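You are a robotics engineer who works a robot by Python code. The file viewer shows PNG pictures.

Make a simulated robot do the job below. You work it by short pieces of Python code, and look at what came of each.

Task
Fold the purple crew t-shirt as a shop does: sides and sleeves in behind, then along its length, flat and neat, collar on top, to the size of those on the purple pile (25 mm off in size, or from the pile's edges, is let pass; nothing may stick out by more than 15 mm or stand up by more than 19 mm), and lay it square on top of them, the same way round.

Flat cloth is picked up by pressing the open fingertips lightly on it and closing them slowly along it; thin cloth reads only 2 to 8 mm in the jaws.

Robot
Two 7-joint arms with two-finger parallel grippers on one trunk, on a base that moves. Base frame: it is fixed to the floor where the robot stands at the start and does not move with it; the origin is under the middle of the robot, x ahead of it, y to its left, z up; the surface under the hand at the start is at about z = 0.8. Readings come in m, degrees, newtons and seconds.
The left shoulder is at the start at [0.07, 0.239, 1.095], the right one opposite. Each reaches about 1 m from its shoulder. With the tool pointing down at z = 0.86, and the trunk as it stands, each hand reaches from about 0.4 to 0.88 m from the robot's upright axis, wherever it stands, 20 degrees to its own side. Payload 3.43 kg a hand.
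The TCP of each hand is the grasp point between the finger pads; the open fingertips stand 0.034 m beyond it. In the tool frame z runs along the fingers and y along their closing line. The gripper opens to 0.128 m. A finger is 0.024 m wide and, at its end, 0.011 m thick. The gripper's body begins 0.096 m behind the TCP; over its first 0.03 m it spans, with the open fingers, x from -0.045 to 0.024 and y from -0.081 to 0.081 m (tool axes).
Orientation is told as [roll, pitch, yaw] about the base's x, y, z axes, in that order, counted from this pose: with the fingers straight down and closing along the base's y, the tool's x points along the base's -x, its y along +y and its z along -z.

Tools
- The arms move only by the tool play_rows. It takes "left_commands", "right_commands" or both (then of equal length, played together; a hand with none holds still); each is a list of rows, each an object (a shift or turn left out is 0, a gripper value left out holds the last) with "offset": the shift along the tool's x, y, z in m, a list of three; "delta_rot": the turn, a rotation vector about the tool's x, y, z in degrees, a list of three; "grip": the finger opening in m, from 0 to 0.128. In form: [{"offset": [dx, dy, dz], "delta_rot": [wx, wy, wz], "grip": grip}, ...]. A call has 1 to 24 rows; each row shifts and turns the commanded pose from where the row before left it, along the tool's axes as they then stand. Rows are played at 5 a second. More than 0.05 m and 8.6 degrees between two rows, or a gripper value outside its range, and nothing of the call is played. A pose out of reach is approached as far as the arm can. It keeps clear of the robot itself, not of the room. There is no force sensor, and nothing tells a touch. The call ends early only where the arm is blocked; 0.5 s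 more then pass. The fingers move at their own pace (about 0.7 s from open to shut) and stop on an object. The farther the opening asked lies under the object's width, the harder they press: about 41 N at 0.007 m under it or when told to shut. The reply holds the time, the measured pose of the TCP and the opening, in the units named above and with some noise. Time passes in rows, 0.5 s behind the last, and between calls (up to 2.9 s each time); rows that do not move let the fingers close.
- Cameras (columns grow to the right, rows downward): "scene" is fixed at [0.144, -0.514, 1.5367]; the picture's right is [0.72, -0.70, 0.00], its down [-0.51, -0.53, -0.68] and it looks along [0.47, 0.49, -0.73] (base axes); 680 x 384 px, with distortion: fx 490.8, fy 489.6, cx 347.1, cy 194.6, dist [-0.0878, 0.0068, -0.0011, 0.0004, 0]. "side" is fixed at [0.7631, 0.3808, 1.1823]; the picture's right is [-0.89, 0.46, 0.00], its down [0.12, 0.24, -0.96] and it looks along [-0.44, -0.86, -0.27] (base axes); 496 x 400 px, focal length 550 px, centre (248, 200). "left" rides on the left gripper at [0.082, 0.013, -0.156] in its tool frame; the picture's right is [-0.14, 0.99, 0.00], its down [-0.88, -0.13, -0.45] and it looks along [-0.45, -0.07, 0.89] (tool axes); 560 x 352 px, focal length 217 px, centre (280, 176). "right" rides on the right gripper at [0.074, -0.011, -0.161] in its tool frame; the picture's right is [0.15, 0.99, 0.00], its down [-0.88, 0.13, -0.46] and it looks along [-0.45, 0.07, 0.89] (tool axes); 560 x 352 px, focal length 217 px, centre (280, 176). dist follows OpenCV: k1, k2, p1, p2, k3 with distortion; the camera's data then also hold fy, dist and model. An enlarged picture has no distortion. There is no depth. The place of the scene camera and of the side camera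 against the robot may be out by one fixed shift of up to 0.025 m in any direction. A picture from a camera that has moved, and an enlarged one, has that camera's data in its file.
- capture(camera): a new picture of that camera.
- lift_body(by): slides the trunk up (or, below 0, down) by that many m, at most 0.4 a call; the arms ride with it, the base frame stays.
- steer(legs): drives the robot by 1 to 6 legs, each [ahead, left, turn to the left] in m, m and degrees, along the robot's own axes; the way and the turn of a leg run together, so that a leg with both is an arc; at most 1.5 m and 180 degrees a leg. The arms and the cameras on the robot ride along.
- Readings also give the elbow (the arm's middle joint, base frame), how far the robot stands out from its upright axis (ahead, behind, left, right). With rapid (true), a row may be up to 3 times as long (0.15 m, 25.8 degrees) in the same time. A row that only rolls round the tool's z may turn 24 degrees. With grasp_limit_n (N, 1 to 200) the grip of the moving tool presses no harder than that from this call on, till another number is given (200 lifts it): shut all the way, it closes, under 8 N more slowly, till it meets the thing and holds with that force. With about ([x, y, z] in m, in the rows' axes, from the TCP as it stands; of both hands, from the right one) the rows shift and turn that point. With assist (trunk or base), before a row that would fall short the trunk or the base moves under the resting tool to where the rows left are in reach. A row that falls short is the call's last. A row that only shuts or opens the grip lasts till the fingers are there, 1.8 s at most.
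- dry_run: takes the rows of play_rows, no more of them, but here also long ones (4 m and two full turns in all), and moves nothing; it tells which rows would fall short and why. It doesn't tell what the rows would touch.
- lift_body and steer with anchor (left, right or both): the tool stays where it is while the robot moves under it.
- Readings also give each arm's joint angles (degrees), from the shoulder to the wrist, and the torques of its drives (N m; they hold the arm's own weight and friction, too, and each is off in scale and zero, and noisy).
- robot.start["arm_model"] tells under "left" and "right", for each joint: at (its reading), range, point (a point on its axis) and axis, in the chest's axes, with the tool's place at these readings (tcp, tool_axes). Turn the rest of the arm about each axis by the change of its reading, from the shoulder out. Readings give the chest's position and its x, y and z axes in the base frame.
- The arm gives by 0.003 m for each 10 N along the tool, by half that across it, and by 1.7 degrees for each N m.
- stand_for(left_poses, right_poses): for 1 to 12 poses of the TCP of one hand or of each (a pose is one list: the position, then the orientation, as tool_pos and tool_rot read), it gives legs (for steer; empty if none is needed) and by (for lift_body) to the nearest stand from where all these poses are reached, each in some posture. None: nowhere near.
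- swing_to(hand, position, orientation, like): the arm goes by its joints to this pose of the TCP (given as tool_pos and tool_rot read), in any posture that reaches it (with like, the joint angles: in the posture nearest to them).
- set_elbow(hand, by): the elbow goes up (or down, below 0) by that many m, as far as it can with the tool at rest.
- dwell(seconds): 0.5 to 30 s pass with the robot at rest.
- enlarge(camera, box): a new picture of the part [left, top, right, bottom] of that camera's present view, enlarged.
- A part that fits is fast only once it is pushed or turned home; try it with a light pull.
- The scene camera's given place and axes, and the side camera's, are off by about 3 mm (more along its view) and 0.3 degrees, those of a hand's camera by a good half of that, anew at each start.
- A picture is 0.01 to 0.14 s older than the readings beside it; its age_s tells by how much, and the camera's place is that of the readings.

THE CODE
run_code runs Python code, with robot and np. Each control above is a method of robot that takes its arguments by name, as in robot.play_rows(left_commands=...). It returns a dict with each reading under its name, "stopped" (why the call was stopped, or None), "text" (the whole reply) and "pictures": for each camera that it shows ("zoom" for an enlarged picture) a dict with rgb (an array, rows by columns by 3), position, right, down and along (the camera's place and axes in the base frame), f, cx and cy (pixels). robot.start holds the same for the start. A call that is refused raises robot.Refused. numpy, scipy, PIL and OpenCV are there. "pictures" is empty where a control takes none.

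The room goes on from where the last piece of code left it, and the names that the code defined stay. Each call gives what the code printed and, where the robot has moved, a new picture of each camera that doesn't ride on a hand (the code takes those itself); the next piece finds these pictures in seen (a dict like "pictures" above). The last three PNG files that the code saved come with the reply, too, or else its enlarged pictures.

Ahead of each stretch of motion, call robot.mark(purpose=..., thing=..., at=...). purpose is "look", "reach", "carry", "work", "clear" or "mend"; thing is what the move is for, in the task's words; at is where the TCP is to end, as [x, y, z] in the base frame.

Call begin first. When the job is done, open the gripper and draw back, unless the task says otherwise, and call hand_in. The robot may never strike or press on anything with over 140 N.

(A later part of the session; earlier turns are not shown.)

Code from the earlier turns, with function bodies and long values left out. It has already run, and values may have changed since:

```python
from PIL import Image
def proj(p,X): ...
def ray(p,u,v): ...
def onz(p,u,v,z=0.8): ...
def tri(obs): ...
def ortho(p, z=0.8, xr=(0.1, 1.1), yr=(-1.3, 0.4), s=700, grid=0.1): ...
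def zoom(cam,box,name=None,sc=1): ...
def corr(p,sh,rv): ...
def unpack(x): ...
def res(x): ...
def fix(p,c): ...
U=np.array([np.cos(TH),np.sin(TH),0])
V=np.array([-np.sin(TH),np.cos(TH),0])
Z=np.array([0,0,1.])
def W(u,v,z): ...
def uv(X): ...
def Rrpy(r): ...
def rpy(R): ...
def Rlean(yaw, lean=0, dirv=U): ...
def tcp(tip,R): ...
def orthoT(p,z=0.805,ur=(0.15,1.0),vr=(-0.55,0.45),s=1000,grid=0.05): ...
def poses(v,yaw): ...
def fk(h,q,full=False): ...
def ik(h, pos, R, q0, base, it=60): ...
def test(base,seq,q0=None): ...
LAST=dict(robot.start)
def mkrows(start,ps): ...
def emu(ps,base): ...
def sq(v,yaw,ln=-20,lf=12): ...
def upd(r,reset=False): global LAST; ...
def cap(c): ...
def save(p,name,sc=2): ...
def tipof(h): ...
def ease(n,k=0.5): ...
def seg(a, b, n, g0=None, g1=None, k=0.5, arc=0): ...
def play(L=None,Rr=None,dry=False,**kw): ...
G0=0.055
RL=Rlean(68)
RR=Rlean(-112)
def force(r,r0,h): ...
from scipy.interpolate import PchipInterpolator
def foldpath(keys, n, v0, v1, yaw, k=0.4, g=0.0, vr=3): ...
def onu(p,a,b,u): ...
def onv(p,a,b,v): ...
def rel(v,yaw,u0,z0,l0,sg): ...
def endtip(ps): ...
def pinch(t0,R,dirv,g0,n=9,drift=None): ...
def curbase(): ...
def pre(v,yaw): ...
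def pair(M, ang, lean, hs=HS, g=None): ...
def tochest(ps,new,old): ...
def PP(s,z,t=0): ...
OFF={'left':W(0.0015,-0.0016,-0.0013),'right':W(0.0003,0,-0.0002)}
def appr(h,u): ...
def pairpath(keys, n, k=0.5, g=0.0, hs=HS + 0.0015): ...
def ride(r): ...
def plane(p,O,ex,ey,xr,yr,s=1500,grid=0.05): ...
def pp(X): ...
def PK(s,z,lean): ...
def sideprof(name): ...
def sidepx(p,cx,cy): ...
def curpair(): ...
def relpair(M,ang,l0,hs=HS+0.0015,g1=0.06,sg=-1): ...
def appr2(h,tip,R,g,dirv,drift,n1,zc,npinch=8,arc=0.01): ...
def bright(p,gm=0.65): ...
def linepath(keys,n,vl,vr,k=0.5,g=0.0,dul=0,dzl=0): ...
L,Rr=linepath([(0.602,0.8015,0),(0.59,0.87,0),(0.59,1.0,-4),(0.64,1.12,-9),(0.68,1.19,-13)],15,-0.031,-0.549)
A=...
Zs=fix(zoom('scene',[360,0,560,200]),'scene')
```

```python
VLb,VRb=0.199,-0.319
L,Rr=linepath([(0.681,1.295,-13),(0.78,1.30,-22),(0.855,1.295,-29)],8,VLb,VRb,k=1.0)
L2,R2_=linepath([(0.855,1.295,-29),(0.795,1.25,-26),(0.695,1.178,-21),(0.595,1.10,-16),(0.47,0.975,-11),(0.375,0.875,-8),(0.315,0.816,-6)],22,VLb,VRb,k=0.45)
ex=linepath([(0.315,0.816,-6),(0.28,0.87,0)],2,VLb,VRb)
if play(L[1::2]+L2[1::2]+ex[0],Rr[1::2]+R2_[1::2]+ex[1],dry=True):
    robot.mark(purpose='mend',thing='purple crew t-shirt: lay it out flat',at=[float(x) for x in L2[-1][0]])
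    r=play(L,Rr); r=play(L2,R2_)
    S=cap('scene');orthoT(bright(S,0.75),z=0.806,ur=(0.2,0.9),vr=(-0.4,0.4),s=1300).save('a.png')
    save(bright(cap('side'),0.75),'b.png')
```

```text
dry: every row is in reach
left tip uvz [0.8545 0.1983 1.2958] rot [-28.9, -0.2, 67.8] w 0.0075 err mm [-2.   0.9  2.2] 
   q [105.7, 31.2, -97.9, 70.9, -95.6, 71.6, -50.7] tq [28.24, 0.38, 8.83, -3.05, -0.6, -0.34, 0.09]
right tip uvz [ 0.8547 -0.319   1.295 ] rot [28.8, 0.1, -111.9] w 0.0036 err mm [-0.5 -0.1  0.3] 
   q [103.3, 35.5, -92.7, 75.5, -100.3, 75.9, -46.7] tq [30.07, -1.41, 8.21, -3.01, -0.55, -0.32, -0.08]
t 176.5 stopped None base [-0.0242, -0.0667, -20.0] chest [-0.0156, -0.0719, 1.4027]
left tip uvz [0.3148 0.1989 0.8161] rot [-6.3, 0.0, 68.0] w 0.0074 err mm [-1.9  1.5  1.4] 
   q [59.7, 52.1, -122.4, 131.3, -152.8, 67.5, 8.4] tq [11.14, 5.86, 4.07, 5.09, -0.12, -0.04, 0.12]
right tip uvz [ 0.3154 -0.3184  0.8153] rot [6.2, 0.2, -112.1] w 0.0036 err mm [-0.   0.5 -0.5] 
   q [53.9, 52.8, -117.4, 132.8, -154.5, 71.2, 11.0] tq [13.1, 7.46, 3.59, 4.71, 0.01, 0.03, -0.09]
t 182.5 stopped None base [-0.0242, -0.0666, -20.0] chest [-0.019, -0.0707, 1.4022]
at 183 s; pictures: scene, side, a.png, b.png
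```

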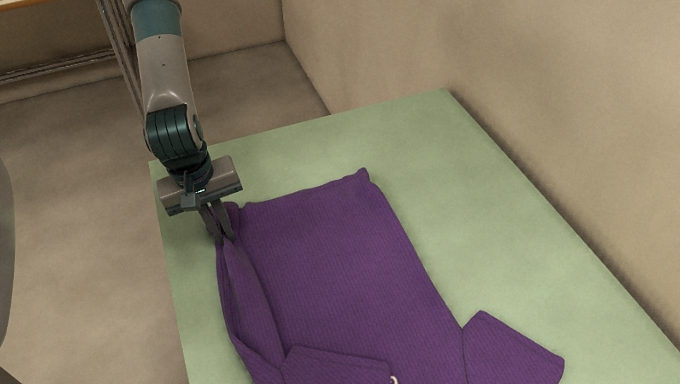

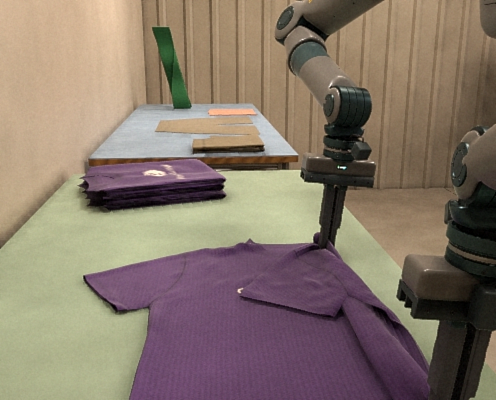

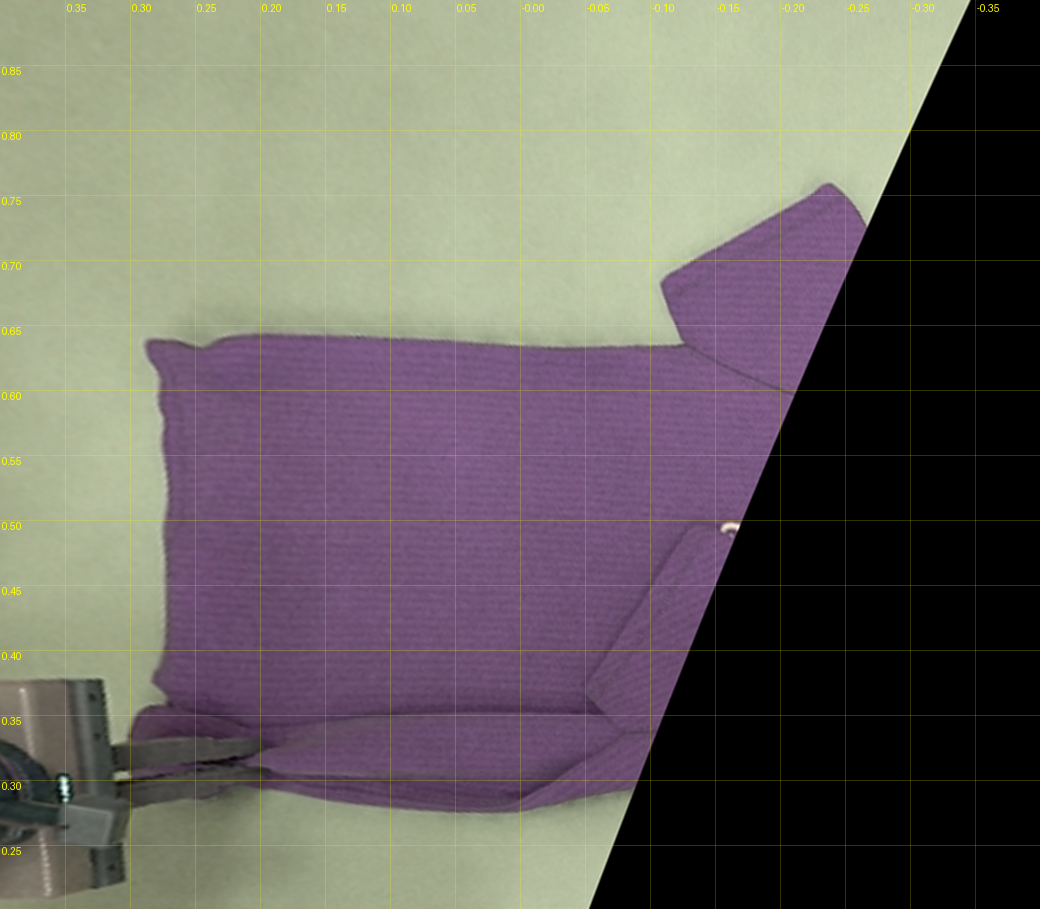

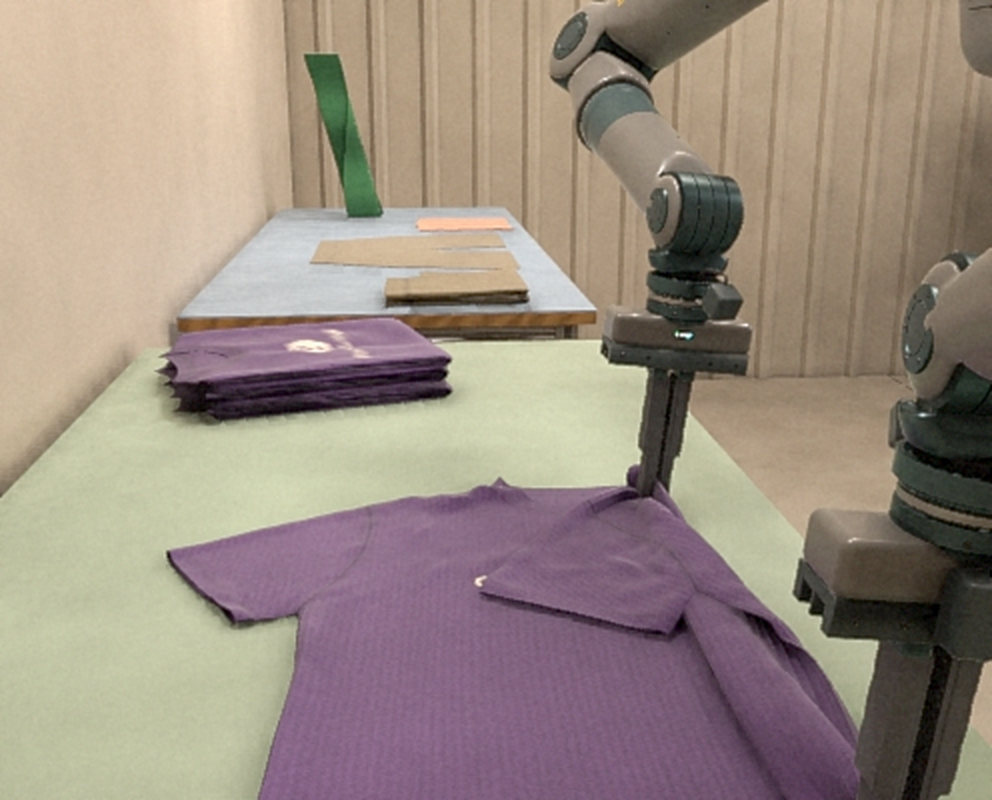

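```python
def relline(u0,z0,l0,sg,vl,vr,g1=0.055):
    L=[];Rr=[]
    for du,dz,l,g in [(0.006,0.001,l0,0.018),(0.016,0.004,l0*0.75,0.038),(0.027,0.010,l0*0.4,g1),(0.036,0.026,0,g1),(0.034,0.055,0,g1)]:
        R=Rlean(68,l);L.append((tcp(W(u0+sg*du,vl,z0+dz),R)+OFF['left'],R,g))
        R=Rlean(-112,l);Rr.append((tcp(W(u0+sg*du,vr,z0+dz),R)+OFF['right'],R,g))
    return L,Rr
L,Rr=relline(0.315,0.816,-6,-1,VLb,VRb)
L2=seg(endtip(L),(W(0.53,0.245,0.88),RL),8,G0,G0,arc=0.02);R2_=seg(endtip(Rr),(W(0.53,-0.335,0.88),RR),8,G0,G0,arc=0.02)
if play(L+L2,Rr+R2_,dry=True):
    robot.mark(purpose='clear',thing='purple crew t-shirt',at=[float(x) for x in L[-1][0]])
    r=play(L,Rr)
    robot.mark(purpose='reach',thing='purple crew t-shirt, fold line of the open side',at=[float(x) for x in L2[-1][0]])
    r=play(L2,R2_)
    A=cap('left');B=cap('right')
    save(bright(A,0.7),'a.png');orthoT(bright(B,0.7),z=0.806,ur=(0.25,0.8),vr=(-0.46,-0.16),s=1900,grid=0.02).save('b.png')
    Zs=fix(zoom('scene',[220,140,420,250]),'scene');save(bright(Zs,0.7),'c.png')
```

```text
dry: every row is in reach
left tip uvz [0.2807 0.1992 0.8712] rot [-0.1, 0.0, 68.0] w 0.0555 err mm [-1.9  1.8  1.5] 
   q [64.5, 54.9, -121.6, 139.7, -142.4, 71.9, 6.3] tq [11.99, 5.45, 3.56, 5.08, -0.1, 0.02, 0.01]
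right tip uvz [ 0.2808 -0.319   0.8706] rot [0.2, 0.0, -112.1] w 0.0546 err mm [-0.6  0.  -0.2] 
   q [58.5, 55.2, -117.0, 141.5, -144.7, 75.8, 10.4] tq [12.62, 6.97, 3.59, 5.34, 0.05, 0.01, -0.04]
t 184.2 stopped None base [-0.0242, -0.0666, -20.0] chest [-0.0191, -0.0706, 1.4027]
left tip uvz [0.5278 0.2468 0.8818] rot [-0.1, 0.0, 68.0] w 0.0555 err mm [-2.2  1.8  1.8] 
   q [79.6, 48.3, -116.3, 104.4, -107.5, 59.3, -29.3] tq [20.5, 2.46, 7.5, 1.4, -0.23, -0.07, 0.09]
right tip uvz [ 0.5299 -0.3345  0.8801] rot [0.1, 0.0, -112.1] w 0.0546 err mm [-0.1  0.5  0.1] 
   q [73.9, 48.5, -109.2, 107.8, -111.8, 64.3, -21.8] tq [20.53, 4.28, 6.91, 1.78, -0.11, -0.09, -0.05]
t 186.4 stopped None base [-0.0242, -0.0667, -20.0] chest [-0.0175, -0.0711, 1.4032]
at 186 s; pictures: scene, side, a.png, b.png, c.png
```

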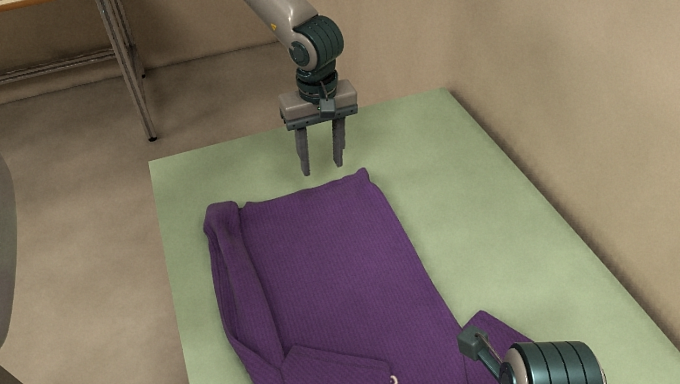

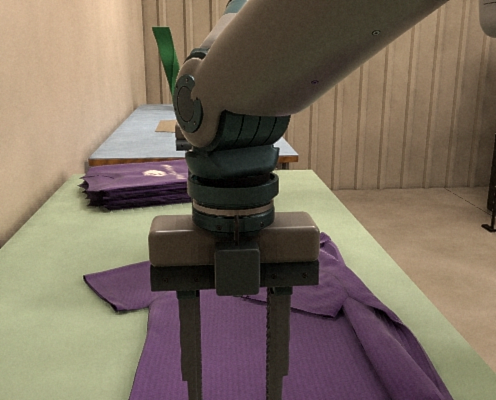

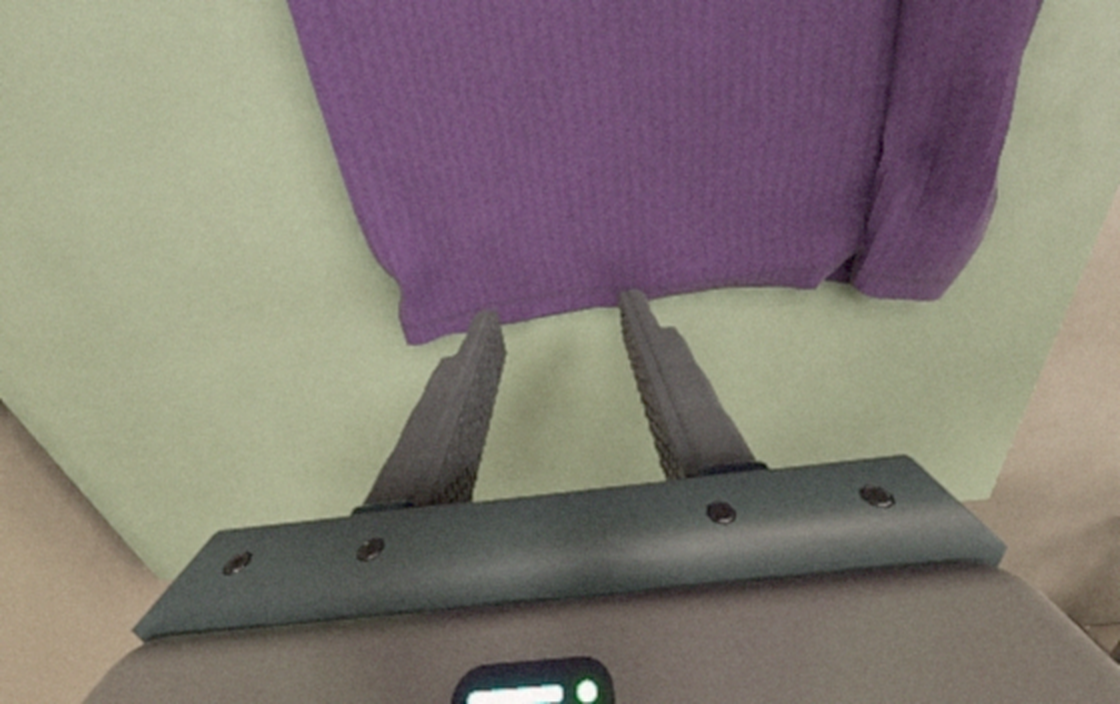

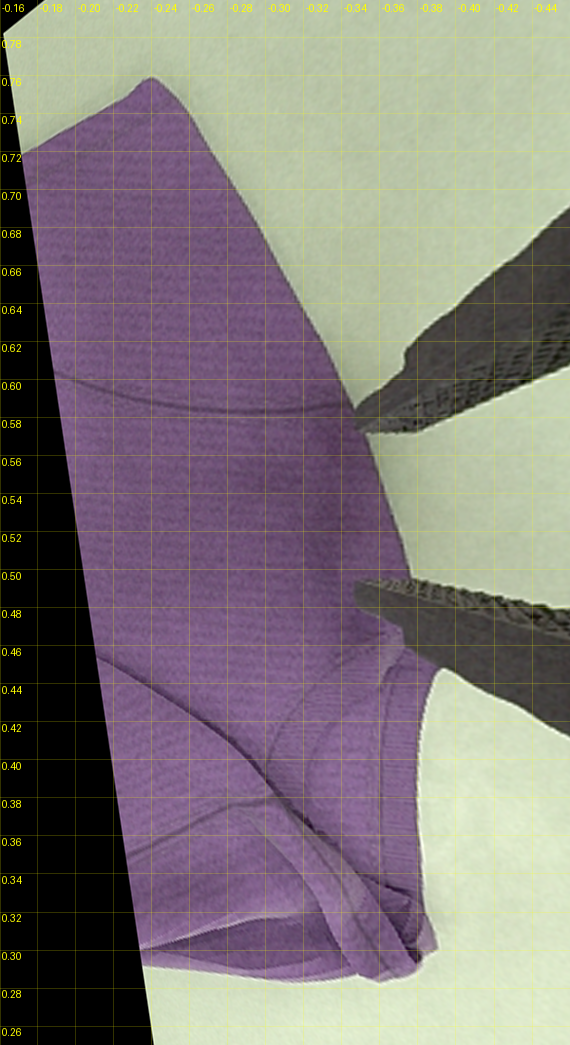

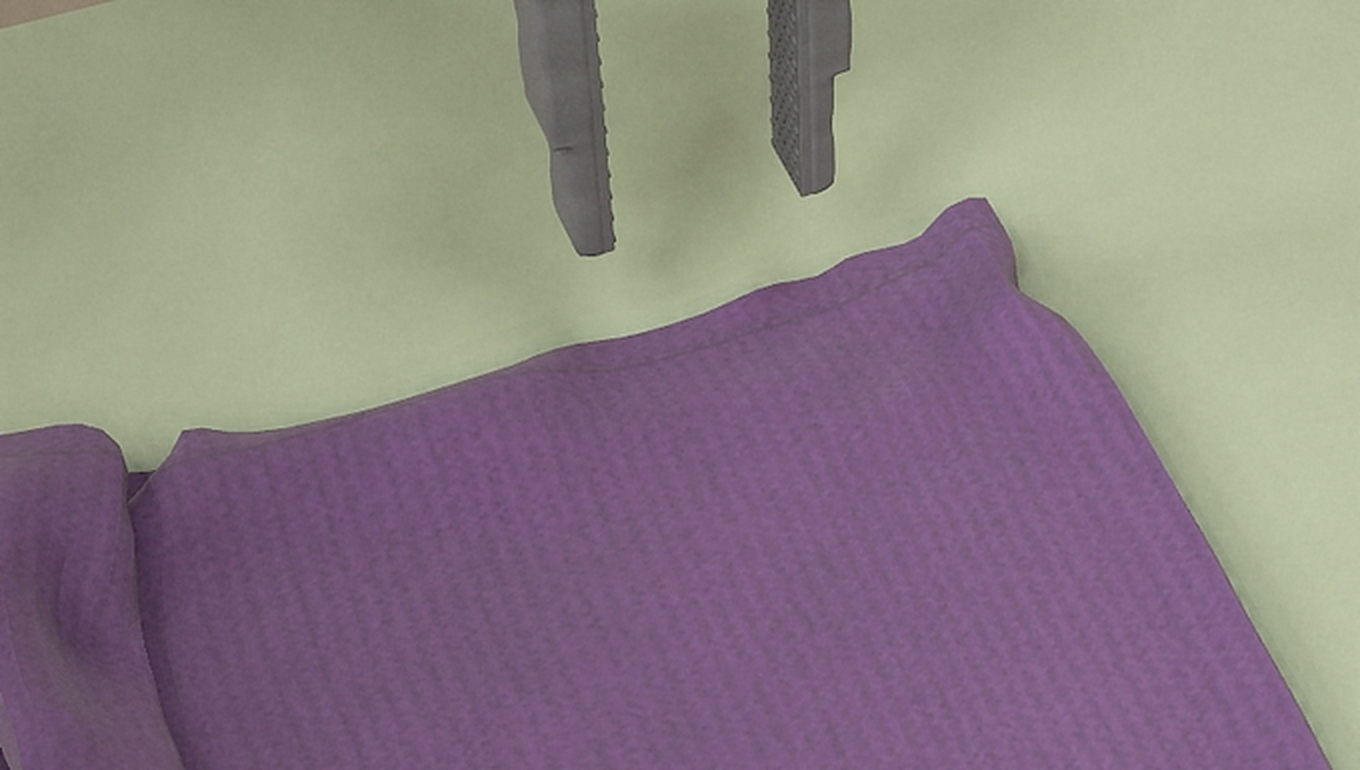

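```python
ZA=zoom('left',[175,110,335,190]);save(bright(ZA,0.6),'a.png')
Zs2=fix(zoom('scene',[290,155,404,219]),'scene');save(bright(Zs2,0.6),'b.png')
ZA2=zoom('left',[320,100,510,180]);save(bright(ZA2,0.6),'c.png')
X,e=tri([(A,409/2,344/2),(Zs,985/2,199/2)]);print(uv(X),e)
X,e=tri([(A,400/2,285/2),(Zs,1018/2,288/2)]);print(uv(X),e)
X,e=tri([(A,816/2,289/2),(Zs,184/2,431/2)]);print(uv(X),e)
```

```text
[0.6308465  0.27156433 0.82153238] [array([-0.7,  0.2]), array([-1.2,  0.7])]
[0.62502039 0.23303823 0.82018998] [array([-0.9,  0.2]), array([-1.5,  0.8])]
[0.3751687  0.27235222 0.8188362 ] [array([0.1, 0.1]), array([0.2, 0.1])]
at 186 s; pictures: a.png, b.png, c.png
```

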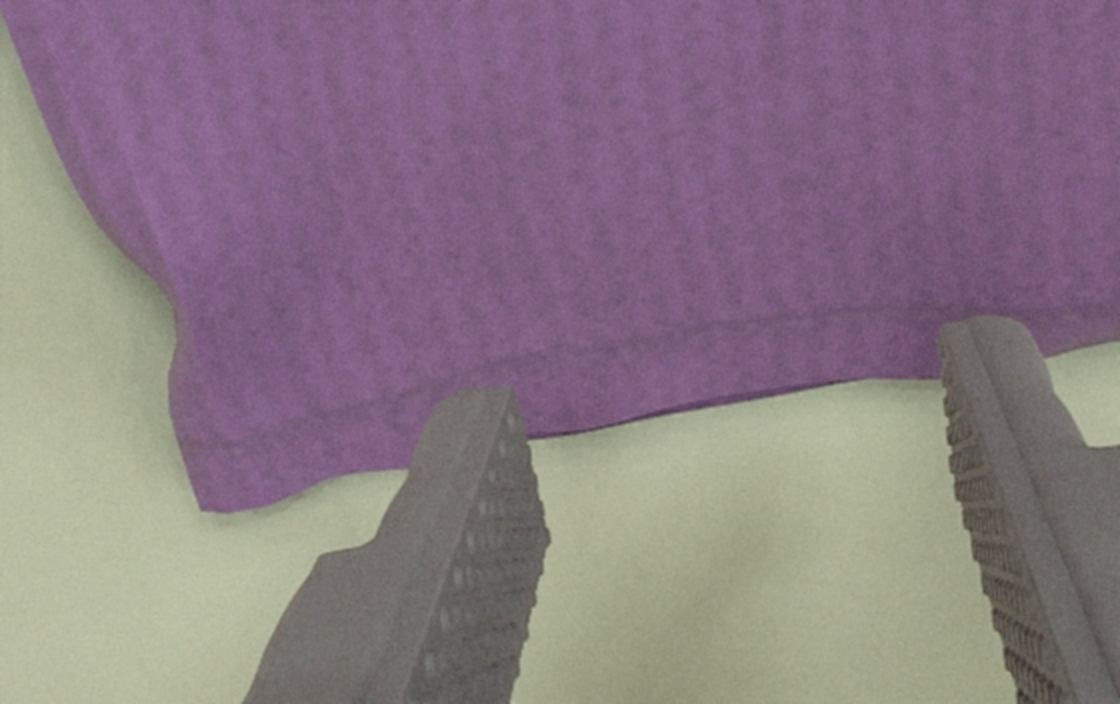

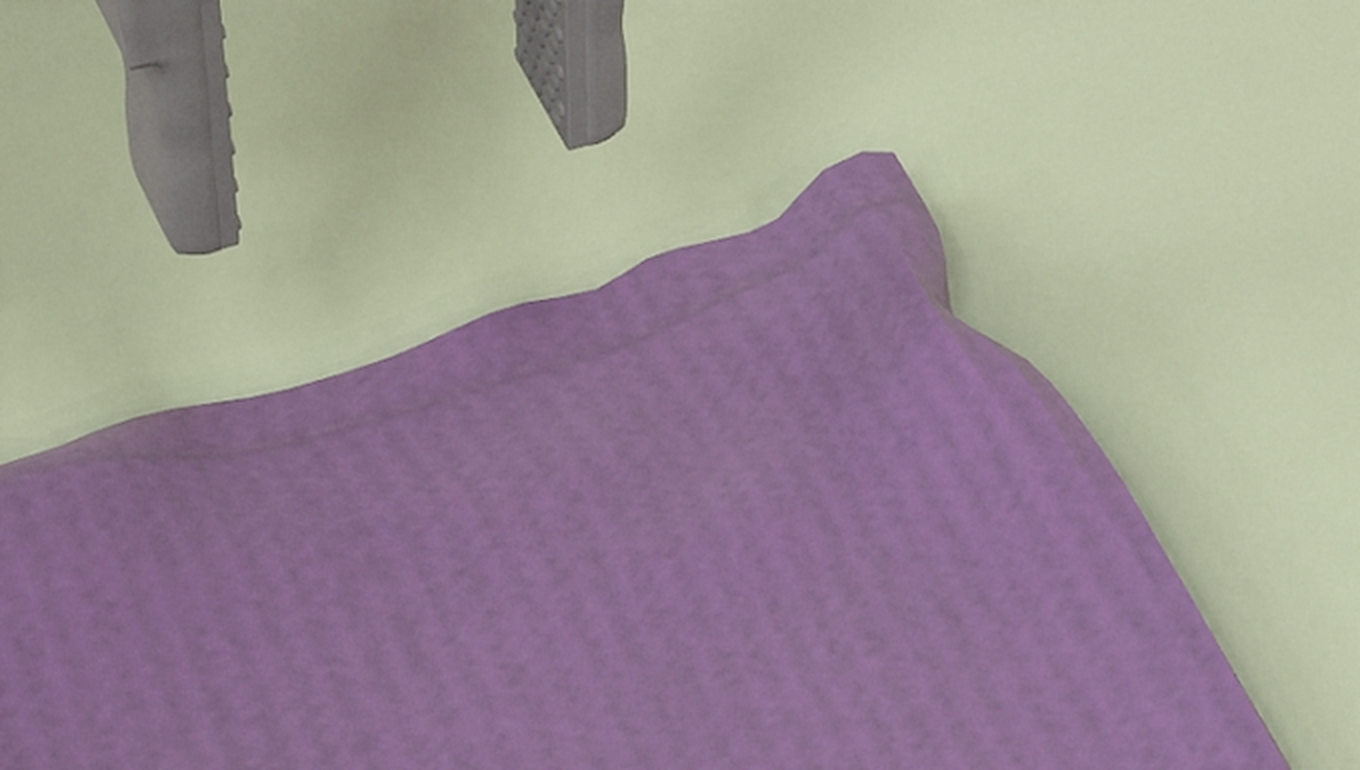

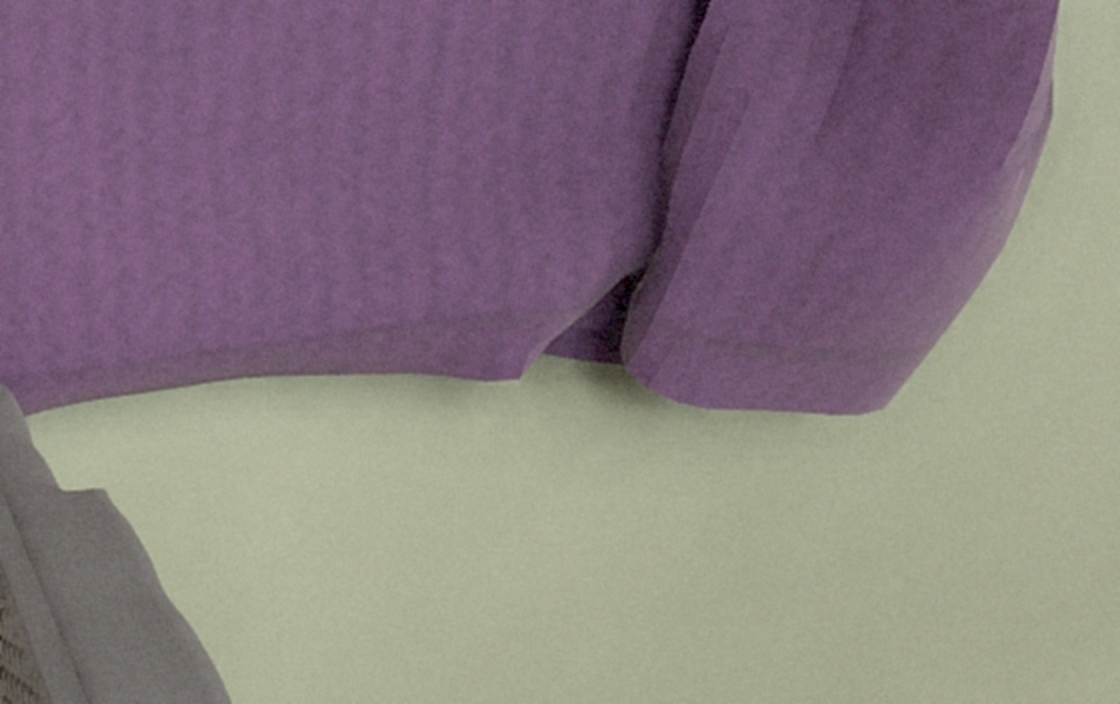

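```python
print(OFF, G0)
p=cap('scene'); save(p,'s.png',2)
q=cap('side'); save(q,'d.png',2)
```

```text
{'left': array([ 0.00079141, -0.0020454 , -0.0013    ]), 'right': array([ 0.00027816, -0.00011238, -0.0002    ])} 0.055
at 186 s; pictures: s.png, d.png
```

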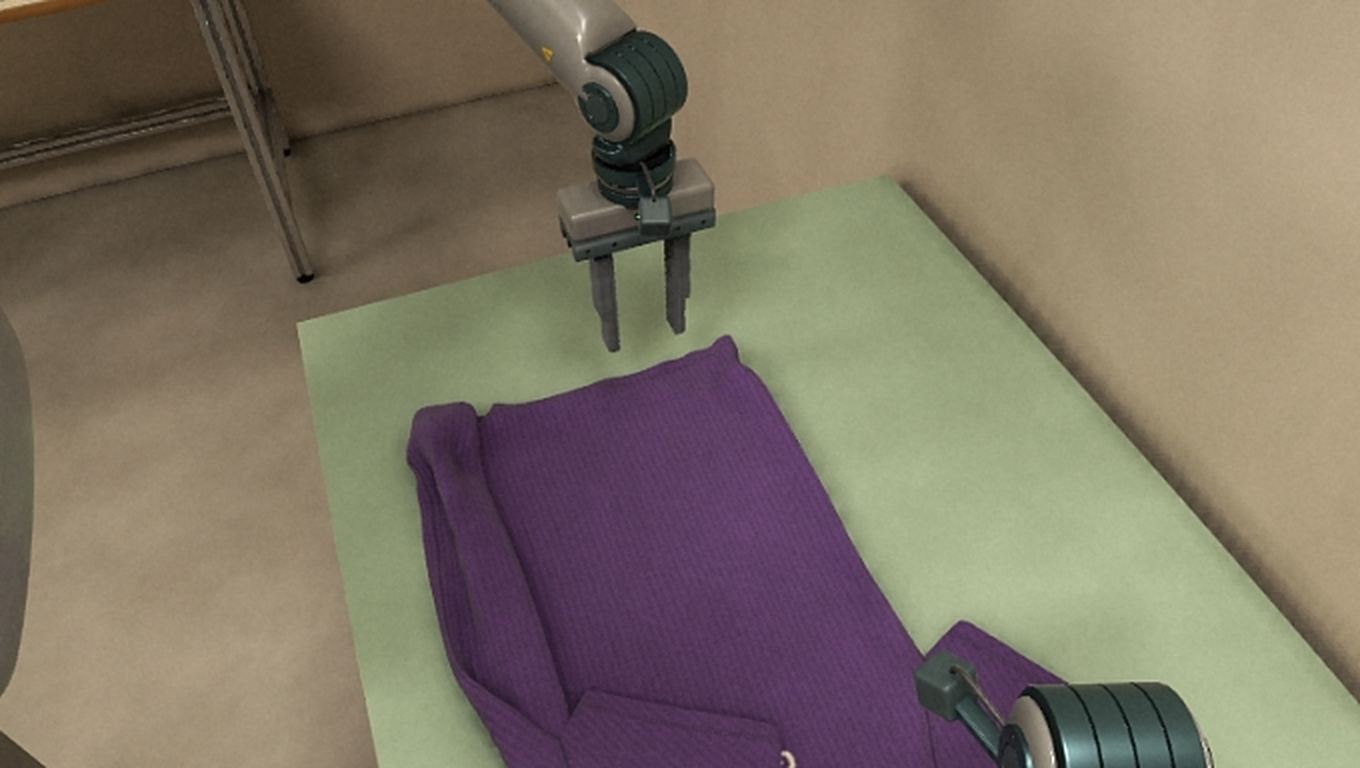

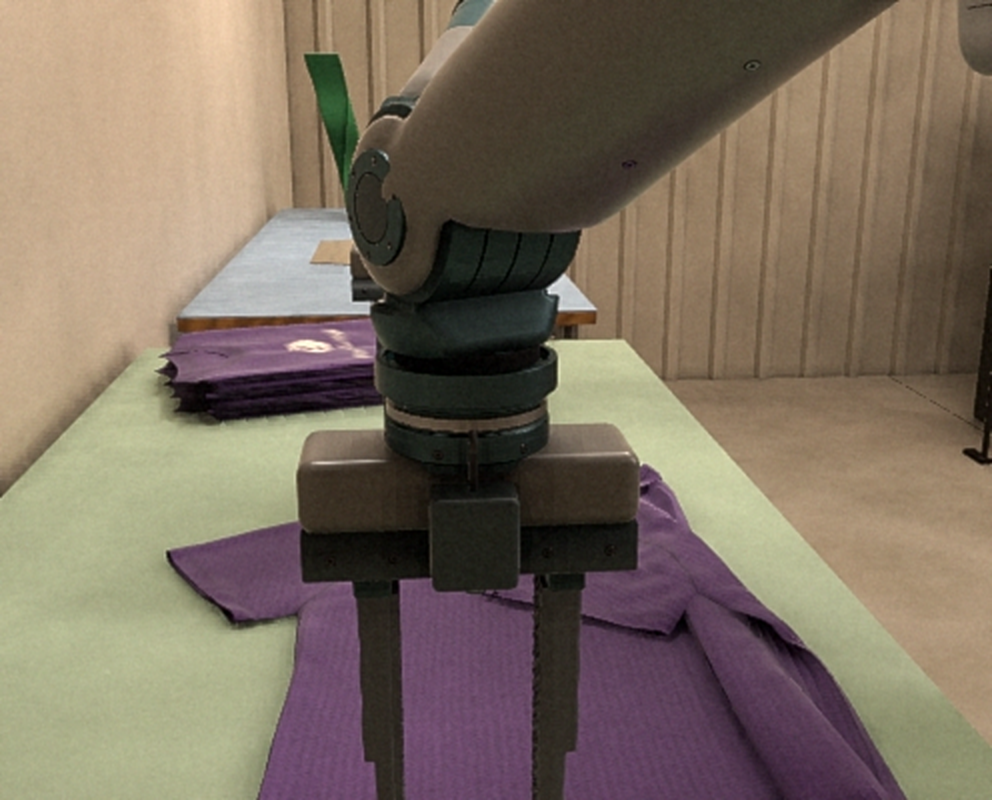

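```python
pl=cap('left'); pr=cap('right')
a=orthoT(pl,0.803,(0.15,0.85),(-0.15,0.40),1200); b=orthoT(pr,0.803,(0.15,0.85),(-0.5,0.05),1200)
im=Image.new('RGB',(a.width+b.width,a.height)); im.paste(a,(0,0)); im.paste(b,(a.width,0)); im.save('o.png')
im=Image.new('RGB',(1120,1408)); im.paste(Image.fromarray(pl['rgb']).resize((1120,704),Image.LANCZOS),(0,0)); im.paste(Image.fromarray(pr['rgb']).resize((1120,704),Image.LANCZOS),(0,704)); im.save('h.png')
orthoT(p,0.803,(0.15,0.85),(-0.3,0.40),1200).save('s.png')
print(LAST.keys())
```

```text
dict_keys(['stopped', 'text', 't', 'left_tool_pos', 'left_tool_rot', 'left_width', 'left_joint angles', 'left_joint torques', 'left_elbow', 'right_tool_pos', 'right_tool_rot', 'right_width', 'right_joint angles', 'right_joint torques', 'right_elbow', "left joints allow a turn about the tool's z of", "right joints allow a turn about the tool's z of", 'trunk travel left (down, up)', 'robot x, y, heading', 'stands out', 'chest position', 'chest axes', 'pictures'])
at 186 s; pictures: o.png, h.png, s.png
```

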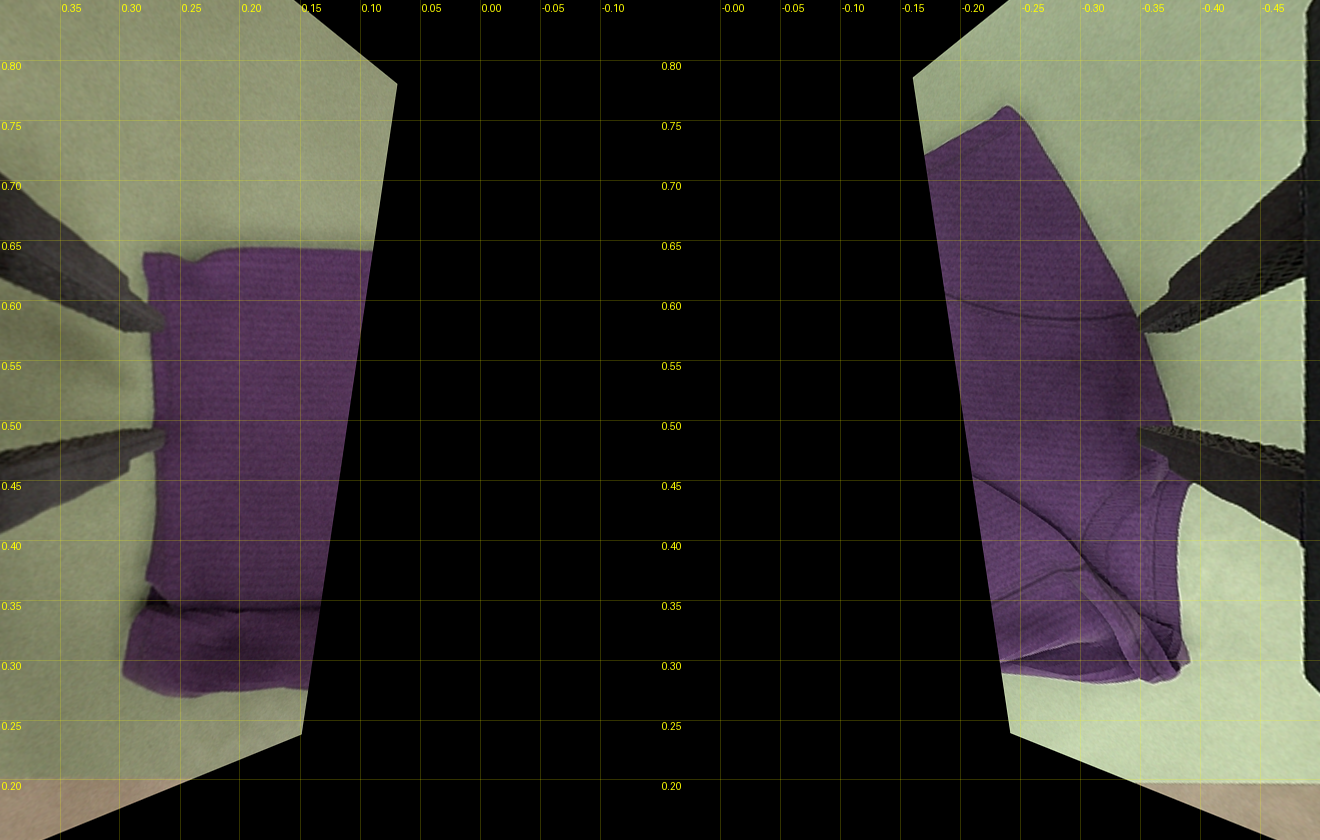

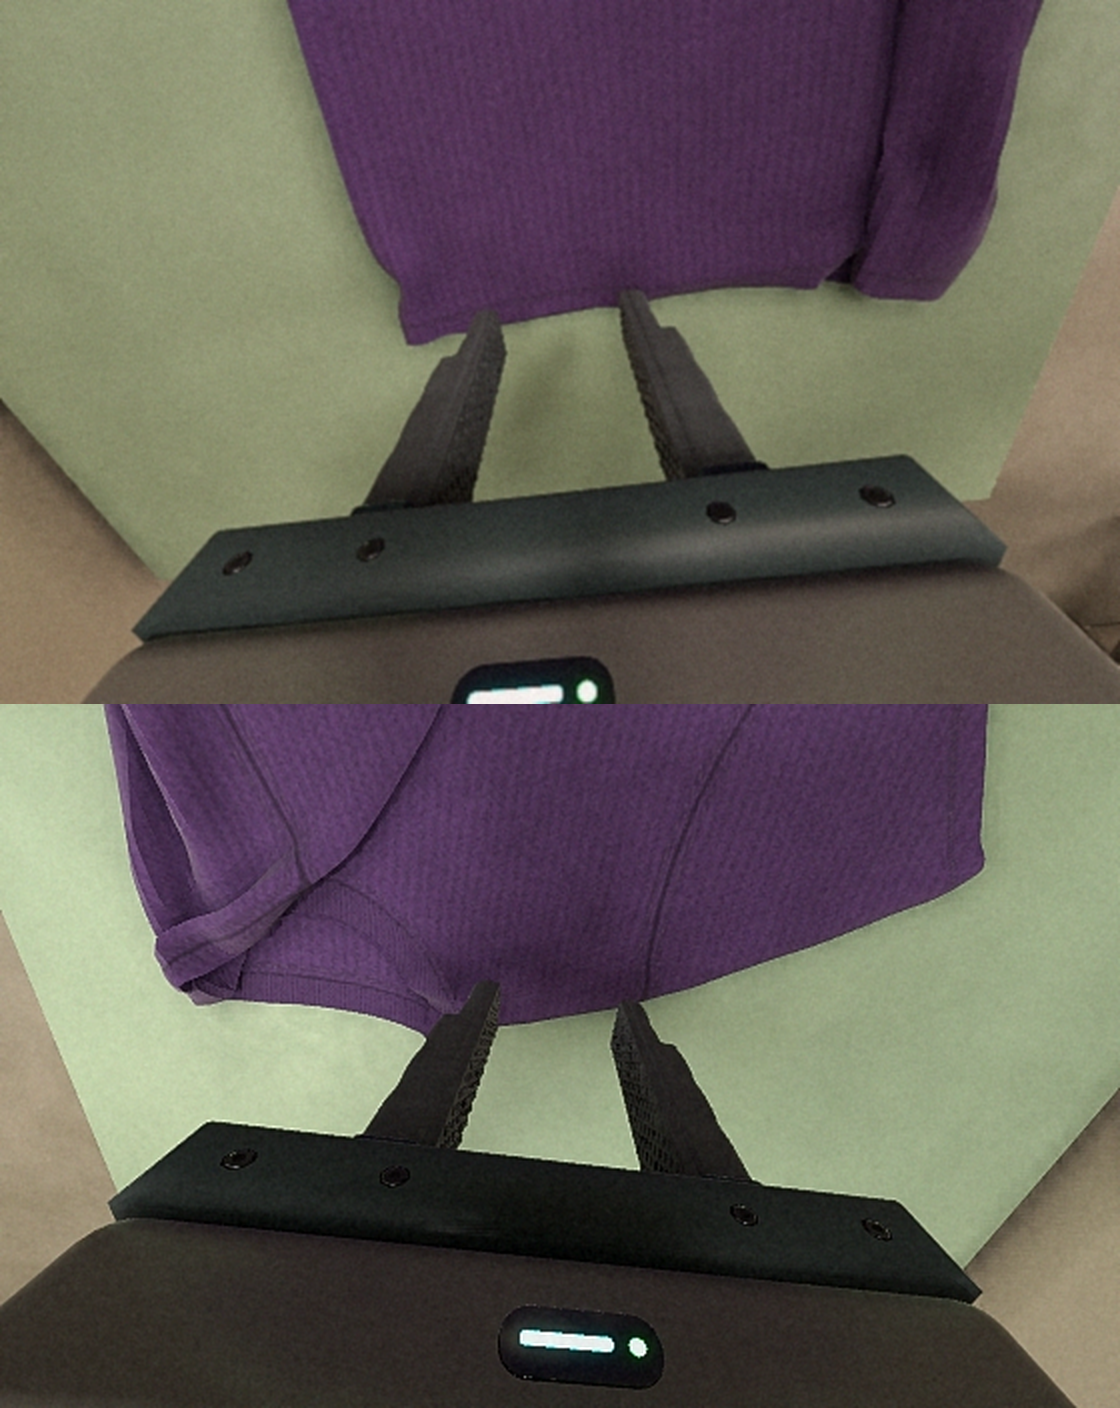

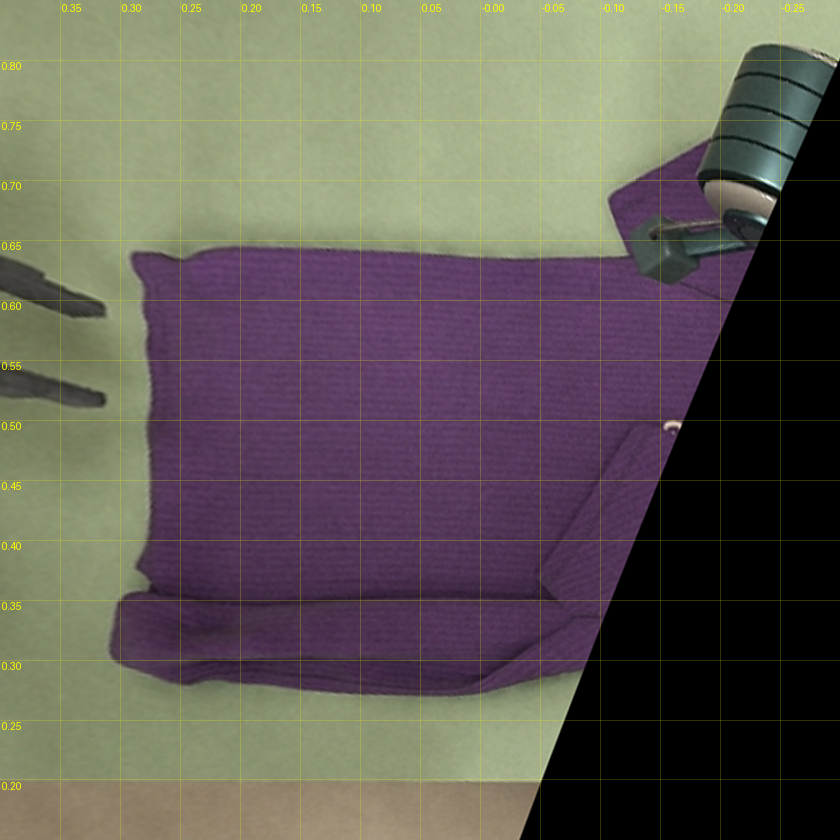

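```python
L=appr2('left',W(0.539,0.249,0),RL,G0,-U,None,3,0.8002,arc=0)
Rr=appr2('right',W(0.520,-0.342,0),RR,G0,-U,None,3,0.8002,arc=0)
print(len(L),uv(endtip(L)[0]-OFF['left']),uv(endtip(Rr)[0]-OFF['right']))
play(L,Rr,dry=True)
for z,l,u in[(1.325,-29,0.855),(1.325,-35,0.855),(1.33,-29,0.80),(1.34,-40,0.85)]:
    LL,RRr=linepath([(0.51,0.81,0),(0.52,0.95,0),(0.60,1.18,-10),(0.74,1.32,-22),(u,z,l)],18,0.25,-0.343)
    print(z,l,u); play(LL,RRr,dry=True)
print(LAST['chest position'],LAST['trunk travel left (down, up)'])
```

```text
16 [0.5135 0.249  0.8002] [ 0.4945 -0.342   0.8002]
dry: every row is in reach
1.325 -29 0.855
dry: every row is in reach
1.325 -35 0.855
dry: every row is in reach
1.33 -29 0.8
dry: every row is in reach
1.34 -40 0.85
dry: every row is in reach
[-0.0175, -0.0711, 1.4032] [-0.883, 0.057]
at 186 s; pictures: scene, side
```

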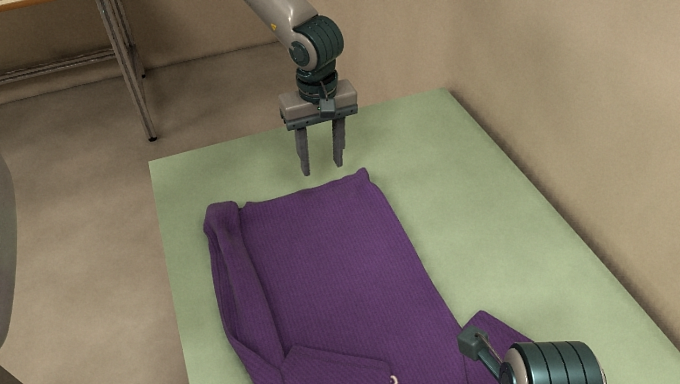

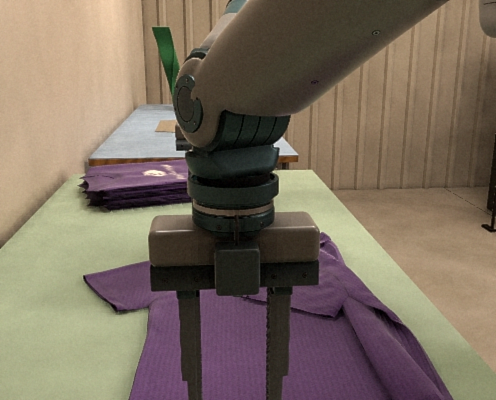

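```python
robot.mark(purpose='reach',thing='purple t-shirt, side fold line at shoulder and hem',at=list(W(0.4945,-0.342,0.834)))
r=play(L,Rr)
print(r['left_width'],r['right_width'],uv(r['left_tool_pos']),uv(r['right_tool_pos']))
pl=cap('left'); pr=cap('right')
def both(pl,pr,name='h.png',sc=2):
    im=Image.new('RGB',(int(560*sc),int(704*sc))); im.paste(Image.fromarray(pl['rgb']).resize((int(560*sc),int(352*sc)),Image.LANCZOS),(0,0)); im.paste(Image.fromarray(pr['rgb']).resize((int(560*sc),int(352*sc)),Image.LANCZOS),(0,int(352*sc))); im.save(name)
both(pl,pr)
```

```text
left tip uvz [0.5157 0.2488 0.8027] rot [-0.3, 0.0, 67.9] w 0.007 err mm [0.5 1.4 3.8] 
   q [71.8, 45.2, -117.7, 97.5, -112.8, 52.6, -28.5] tq [15.13, 3.91, 2.98, 1.73, 0.11, 0.31, 0.06]
right tip uvz [ 0.4969 -0.3411  0.8026] rot [0.5, 0.4, -112.1] w 0.0037 err mm [1.8 0.7 2.6] 
   q [65.9, 47.5, -111.5, 104.5, -120.3, 57.6, -18.9] tq [15.65, 5.59, 3.33, 1.17, 0.11, 0.3, 0.01]
t 194.9 stopped None base [-0.0242, -0.0667, -20.0] chest [-0.0185, -0.0708, 1.4029]
0.007 0.0037 [0.51552221 0.2488374  0.8367    ] [ 0.49662116 -0.34131573  0.8366    ]
at 195 s; pictures: scene, side, h.png
```

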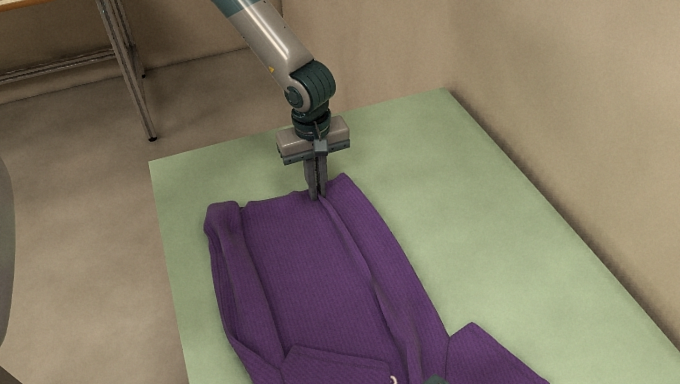

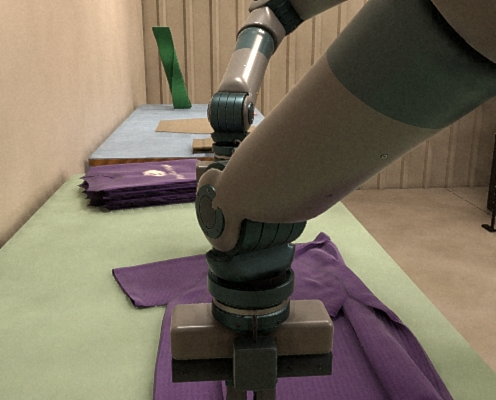

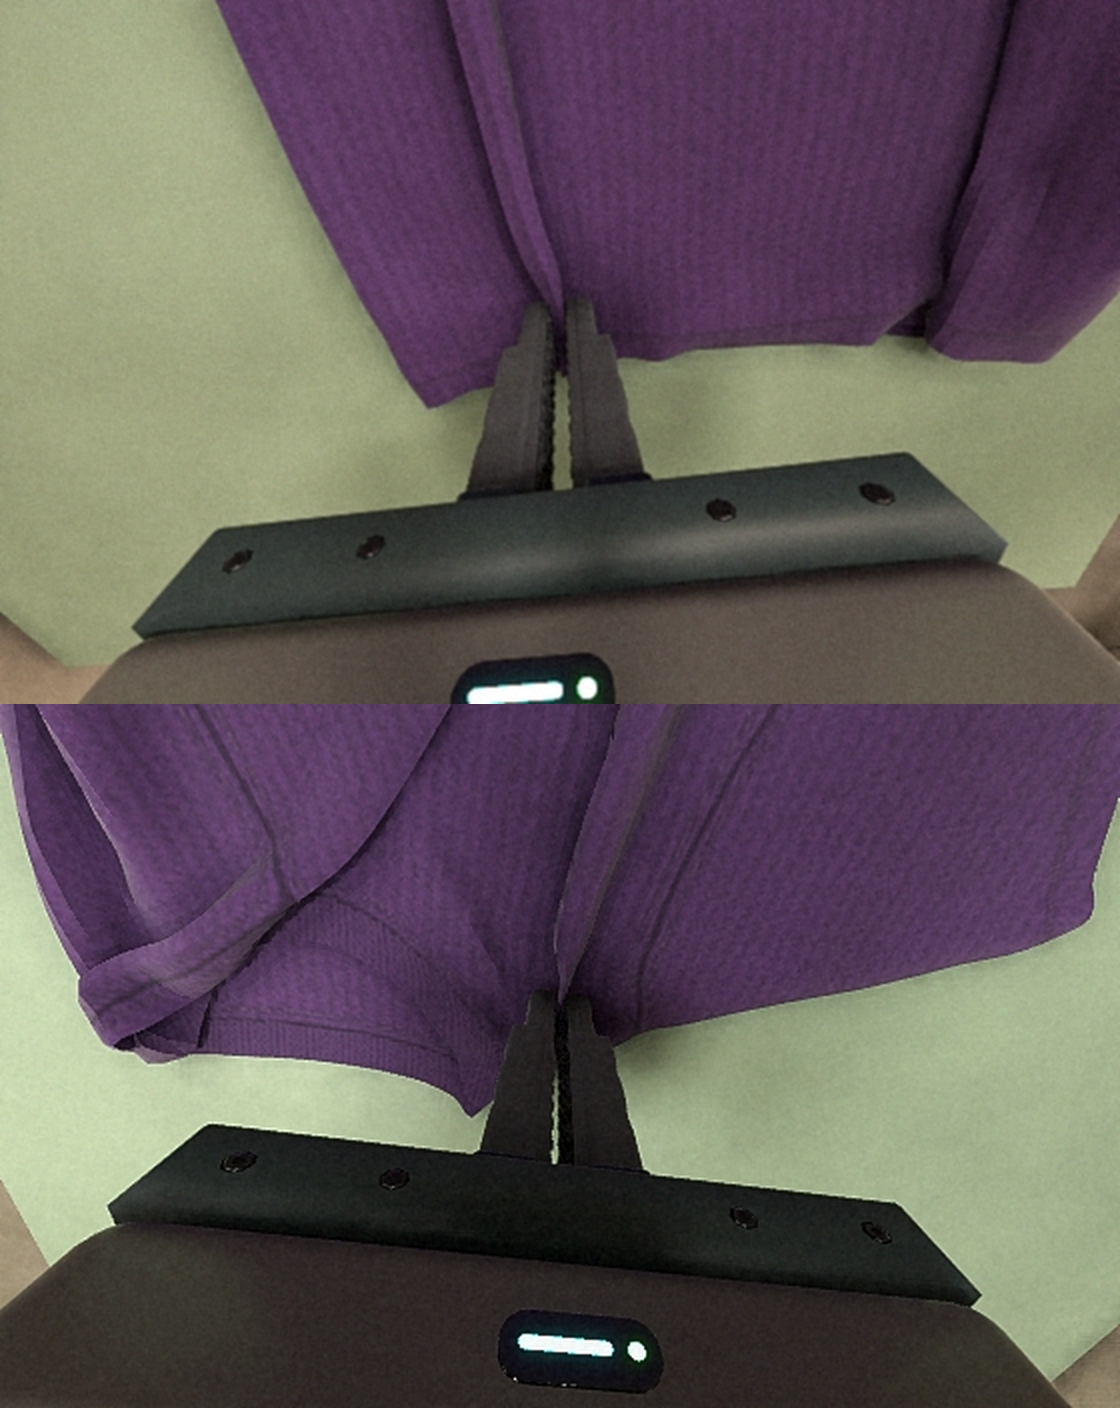

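```python
LL,RRr=linepath([(0.505,0.808,0),(0.50,0.95,0),(0.55,1.16,-10),(0.70,1.31,-22),(0.85,1.33,-29)],24,0.251,-0.343)
if play(LL,RRr,dry=True):
    robot.mark(purpose='work',thing='purple t-shirt, first side fold: lift it to hang',at=list(RRr[-1][0]))
    r=play(LL,RRr)
    pl=cap('left'); pr=cap('right'); both(pl,pr,sc=1.5)
    p=cap('scene'); save(p,'s.png',2); q=cap('side'); save(q,'d.png',2)
```

```text
dry: every row is in reach
left tip uvz [0.8498 0.2499 1.3303] rot [-29.1, -0.2, 67.9] w 0.0034 err mm [-1.7  0.4  1.6] 
   q [108.8, 34.7, -98.7, 68.8, -92.3, 72.7, -56.8] tq [26.33, -2.02, 8.35, -2.9, -0.52, -0.51, 0.06]
right tip uvz [ 0.8503 -0.3438  1.3297] rot [28.8, 0.0, -111.8] w 0.0037 err mm [ 0.1 -0.8 -0. ] 
   q [106.3, 37.0, -92.7, 74.1, -97.8, 77.8, -50.3] tq [28.03, -2.79, 8.08, -2.63, -0.5, -0.52, -0.09]
t 200.5 stopped None base [-0.0242, -0.0666, -20.0] chest [-0.0164, -0.0717, 1.4032]
at 204 s; pictures: scene, side, h.png, s.png, d.png
```

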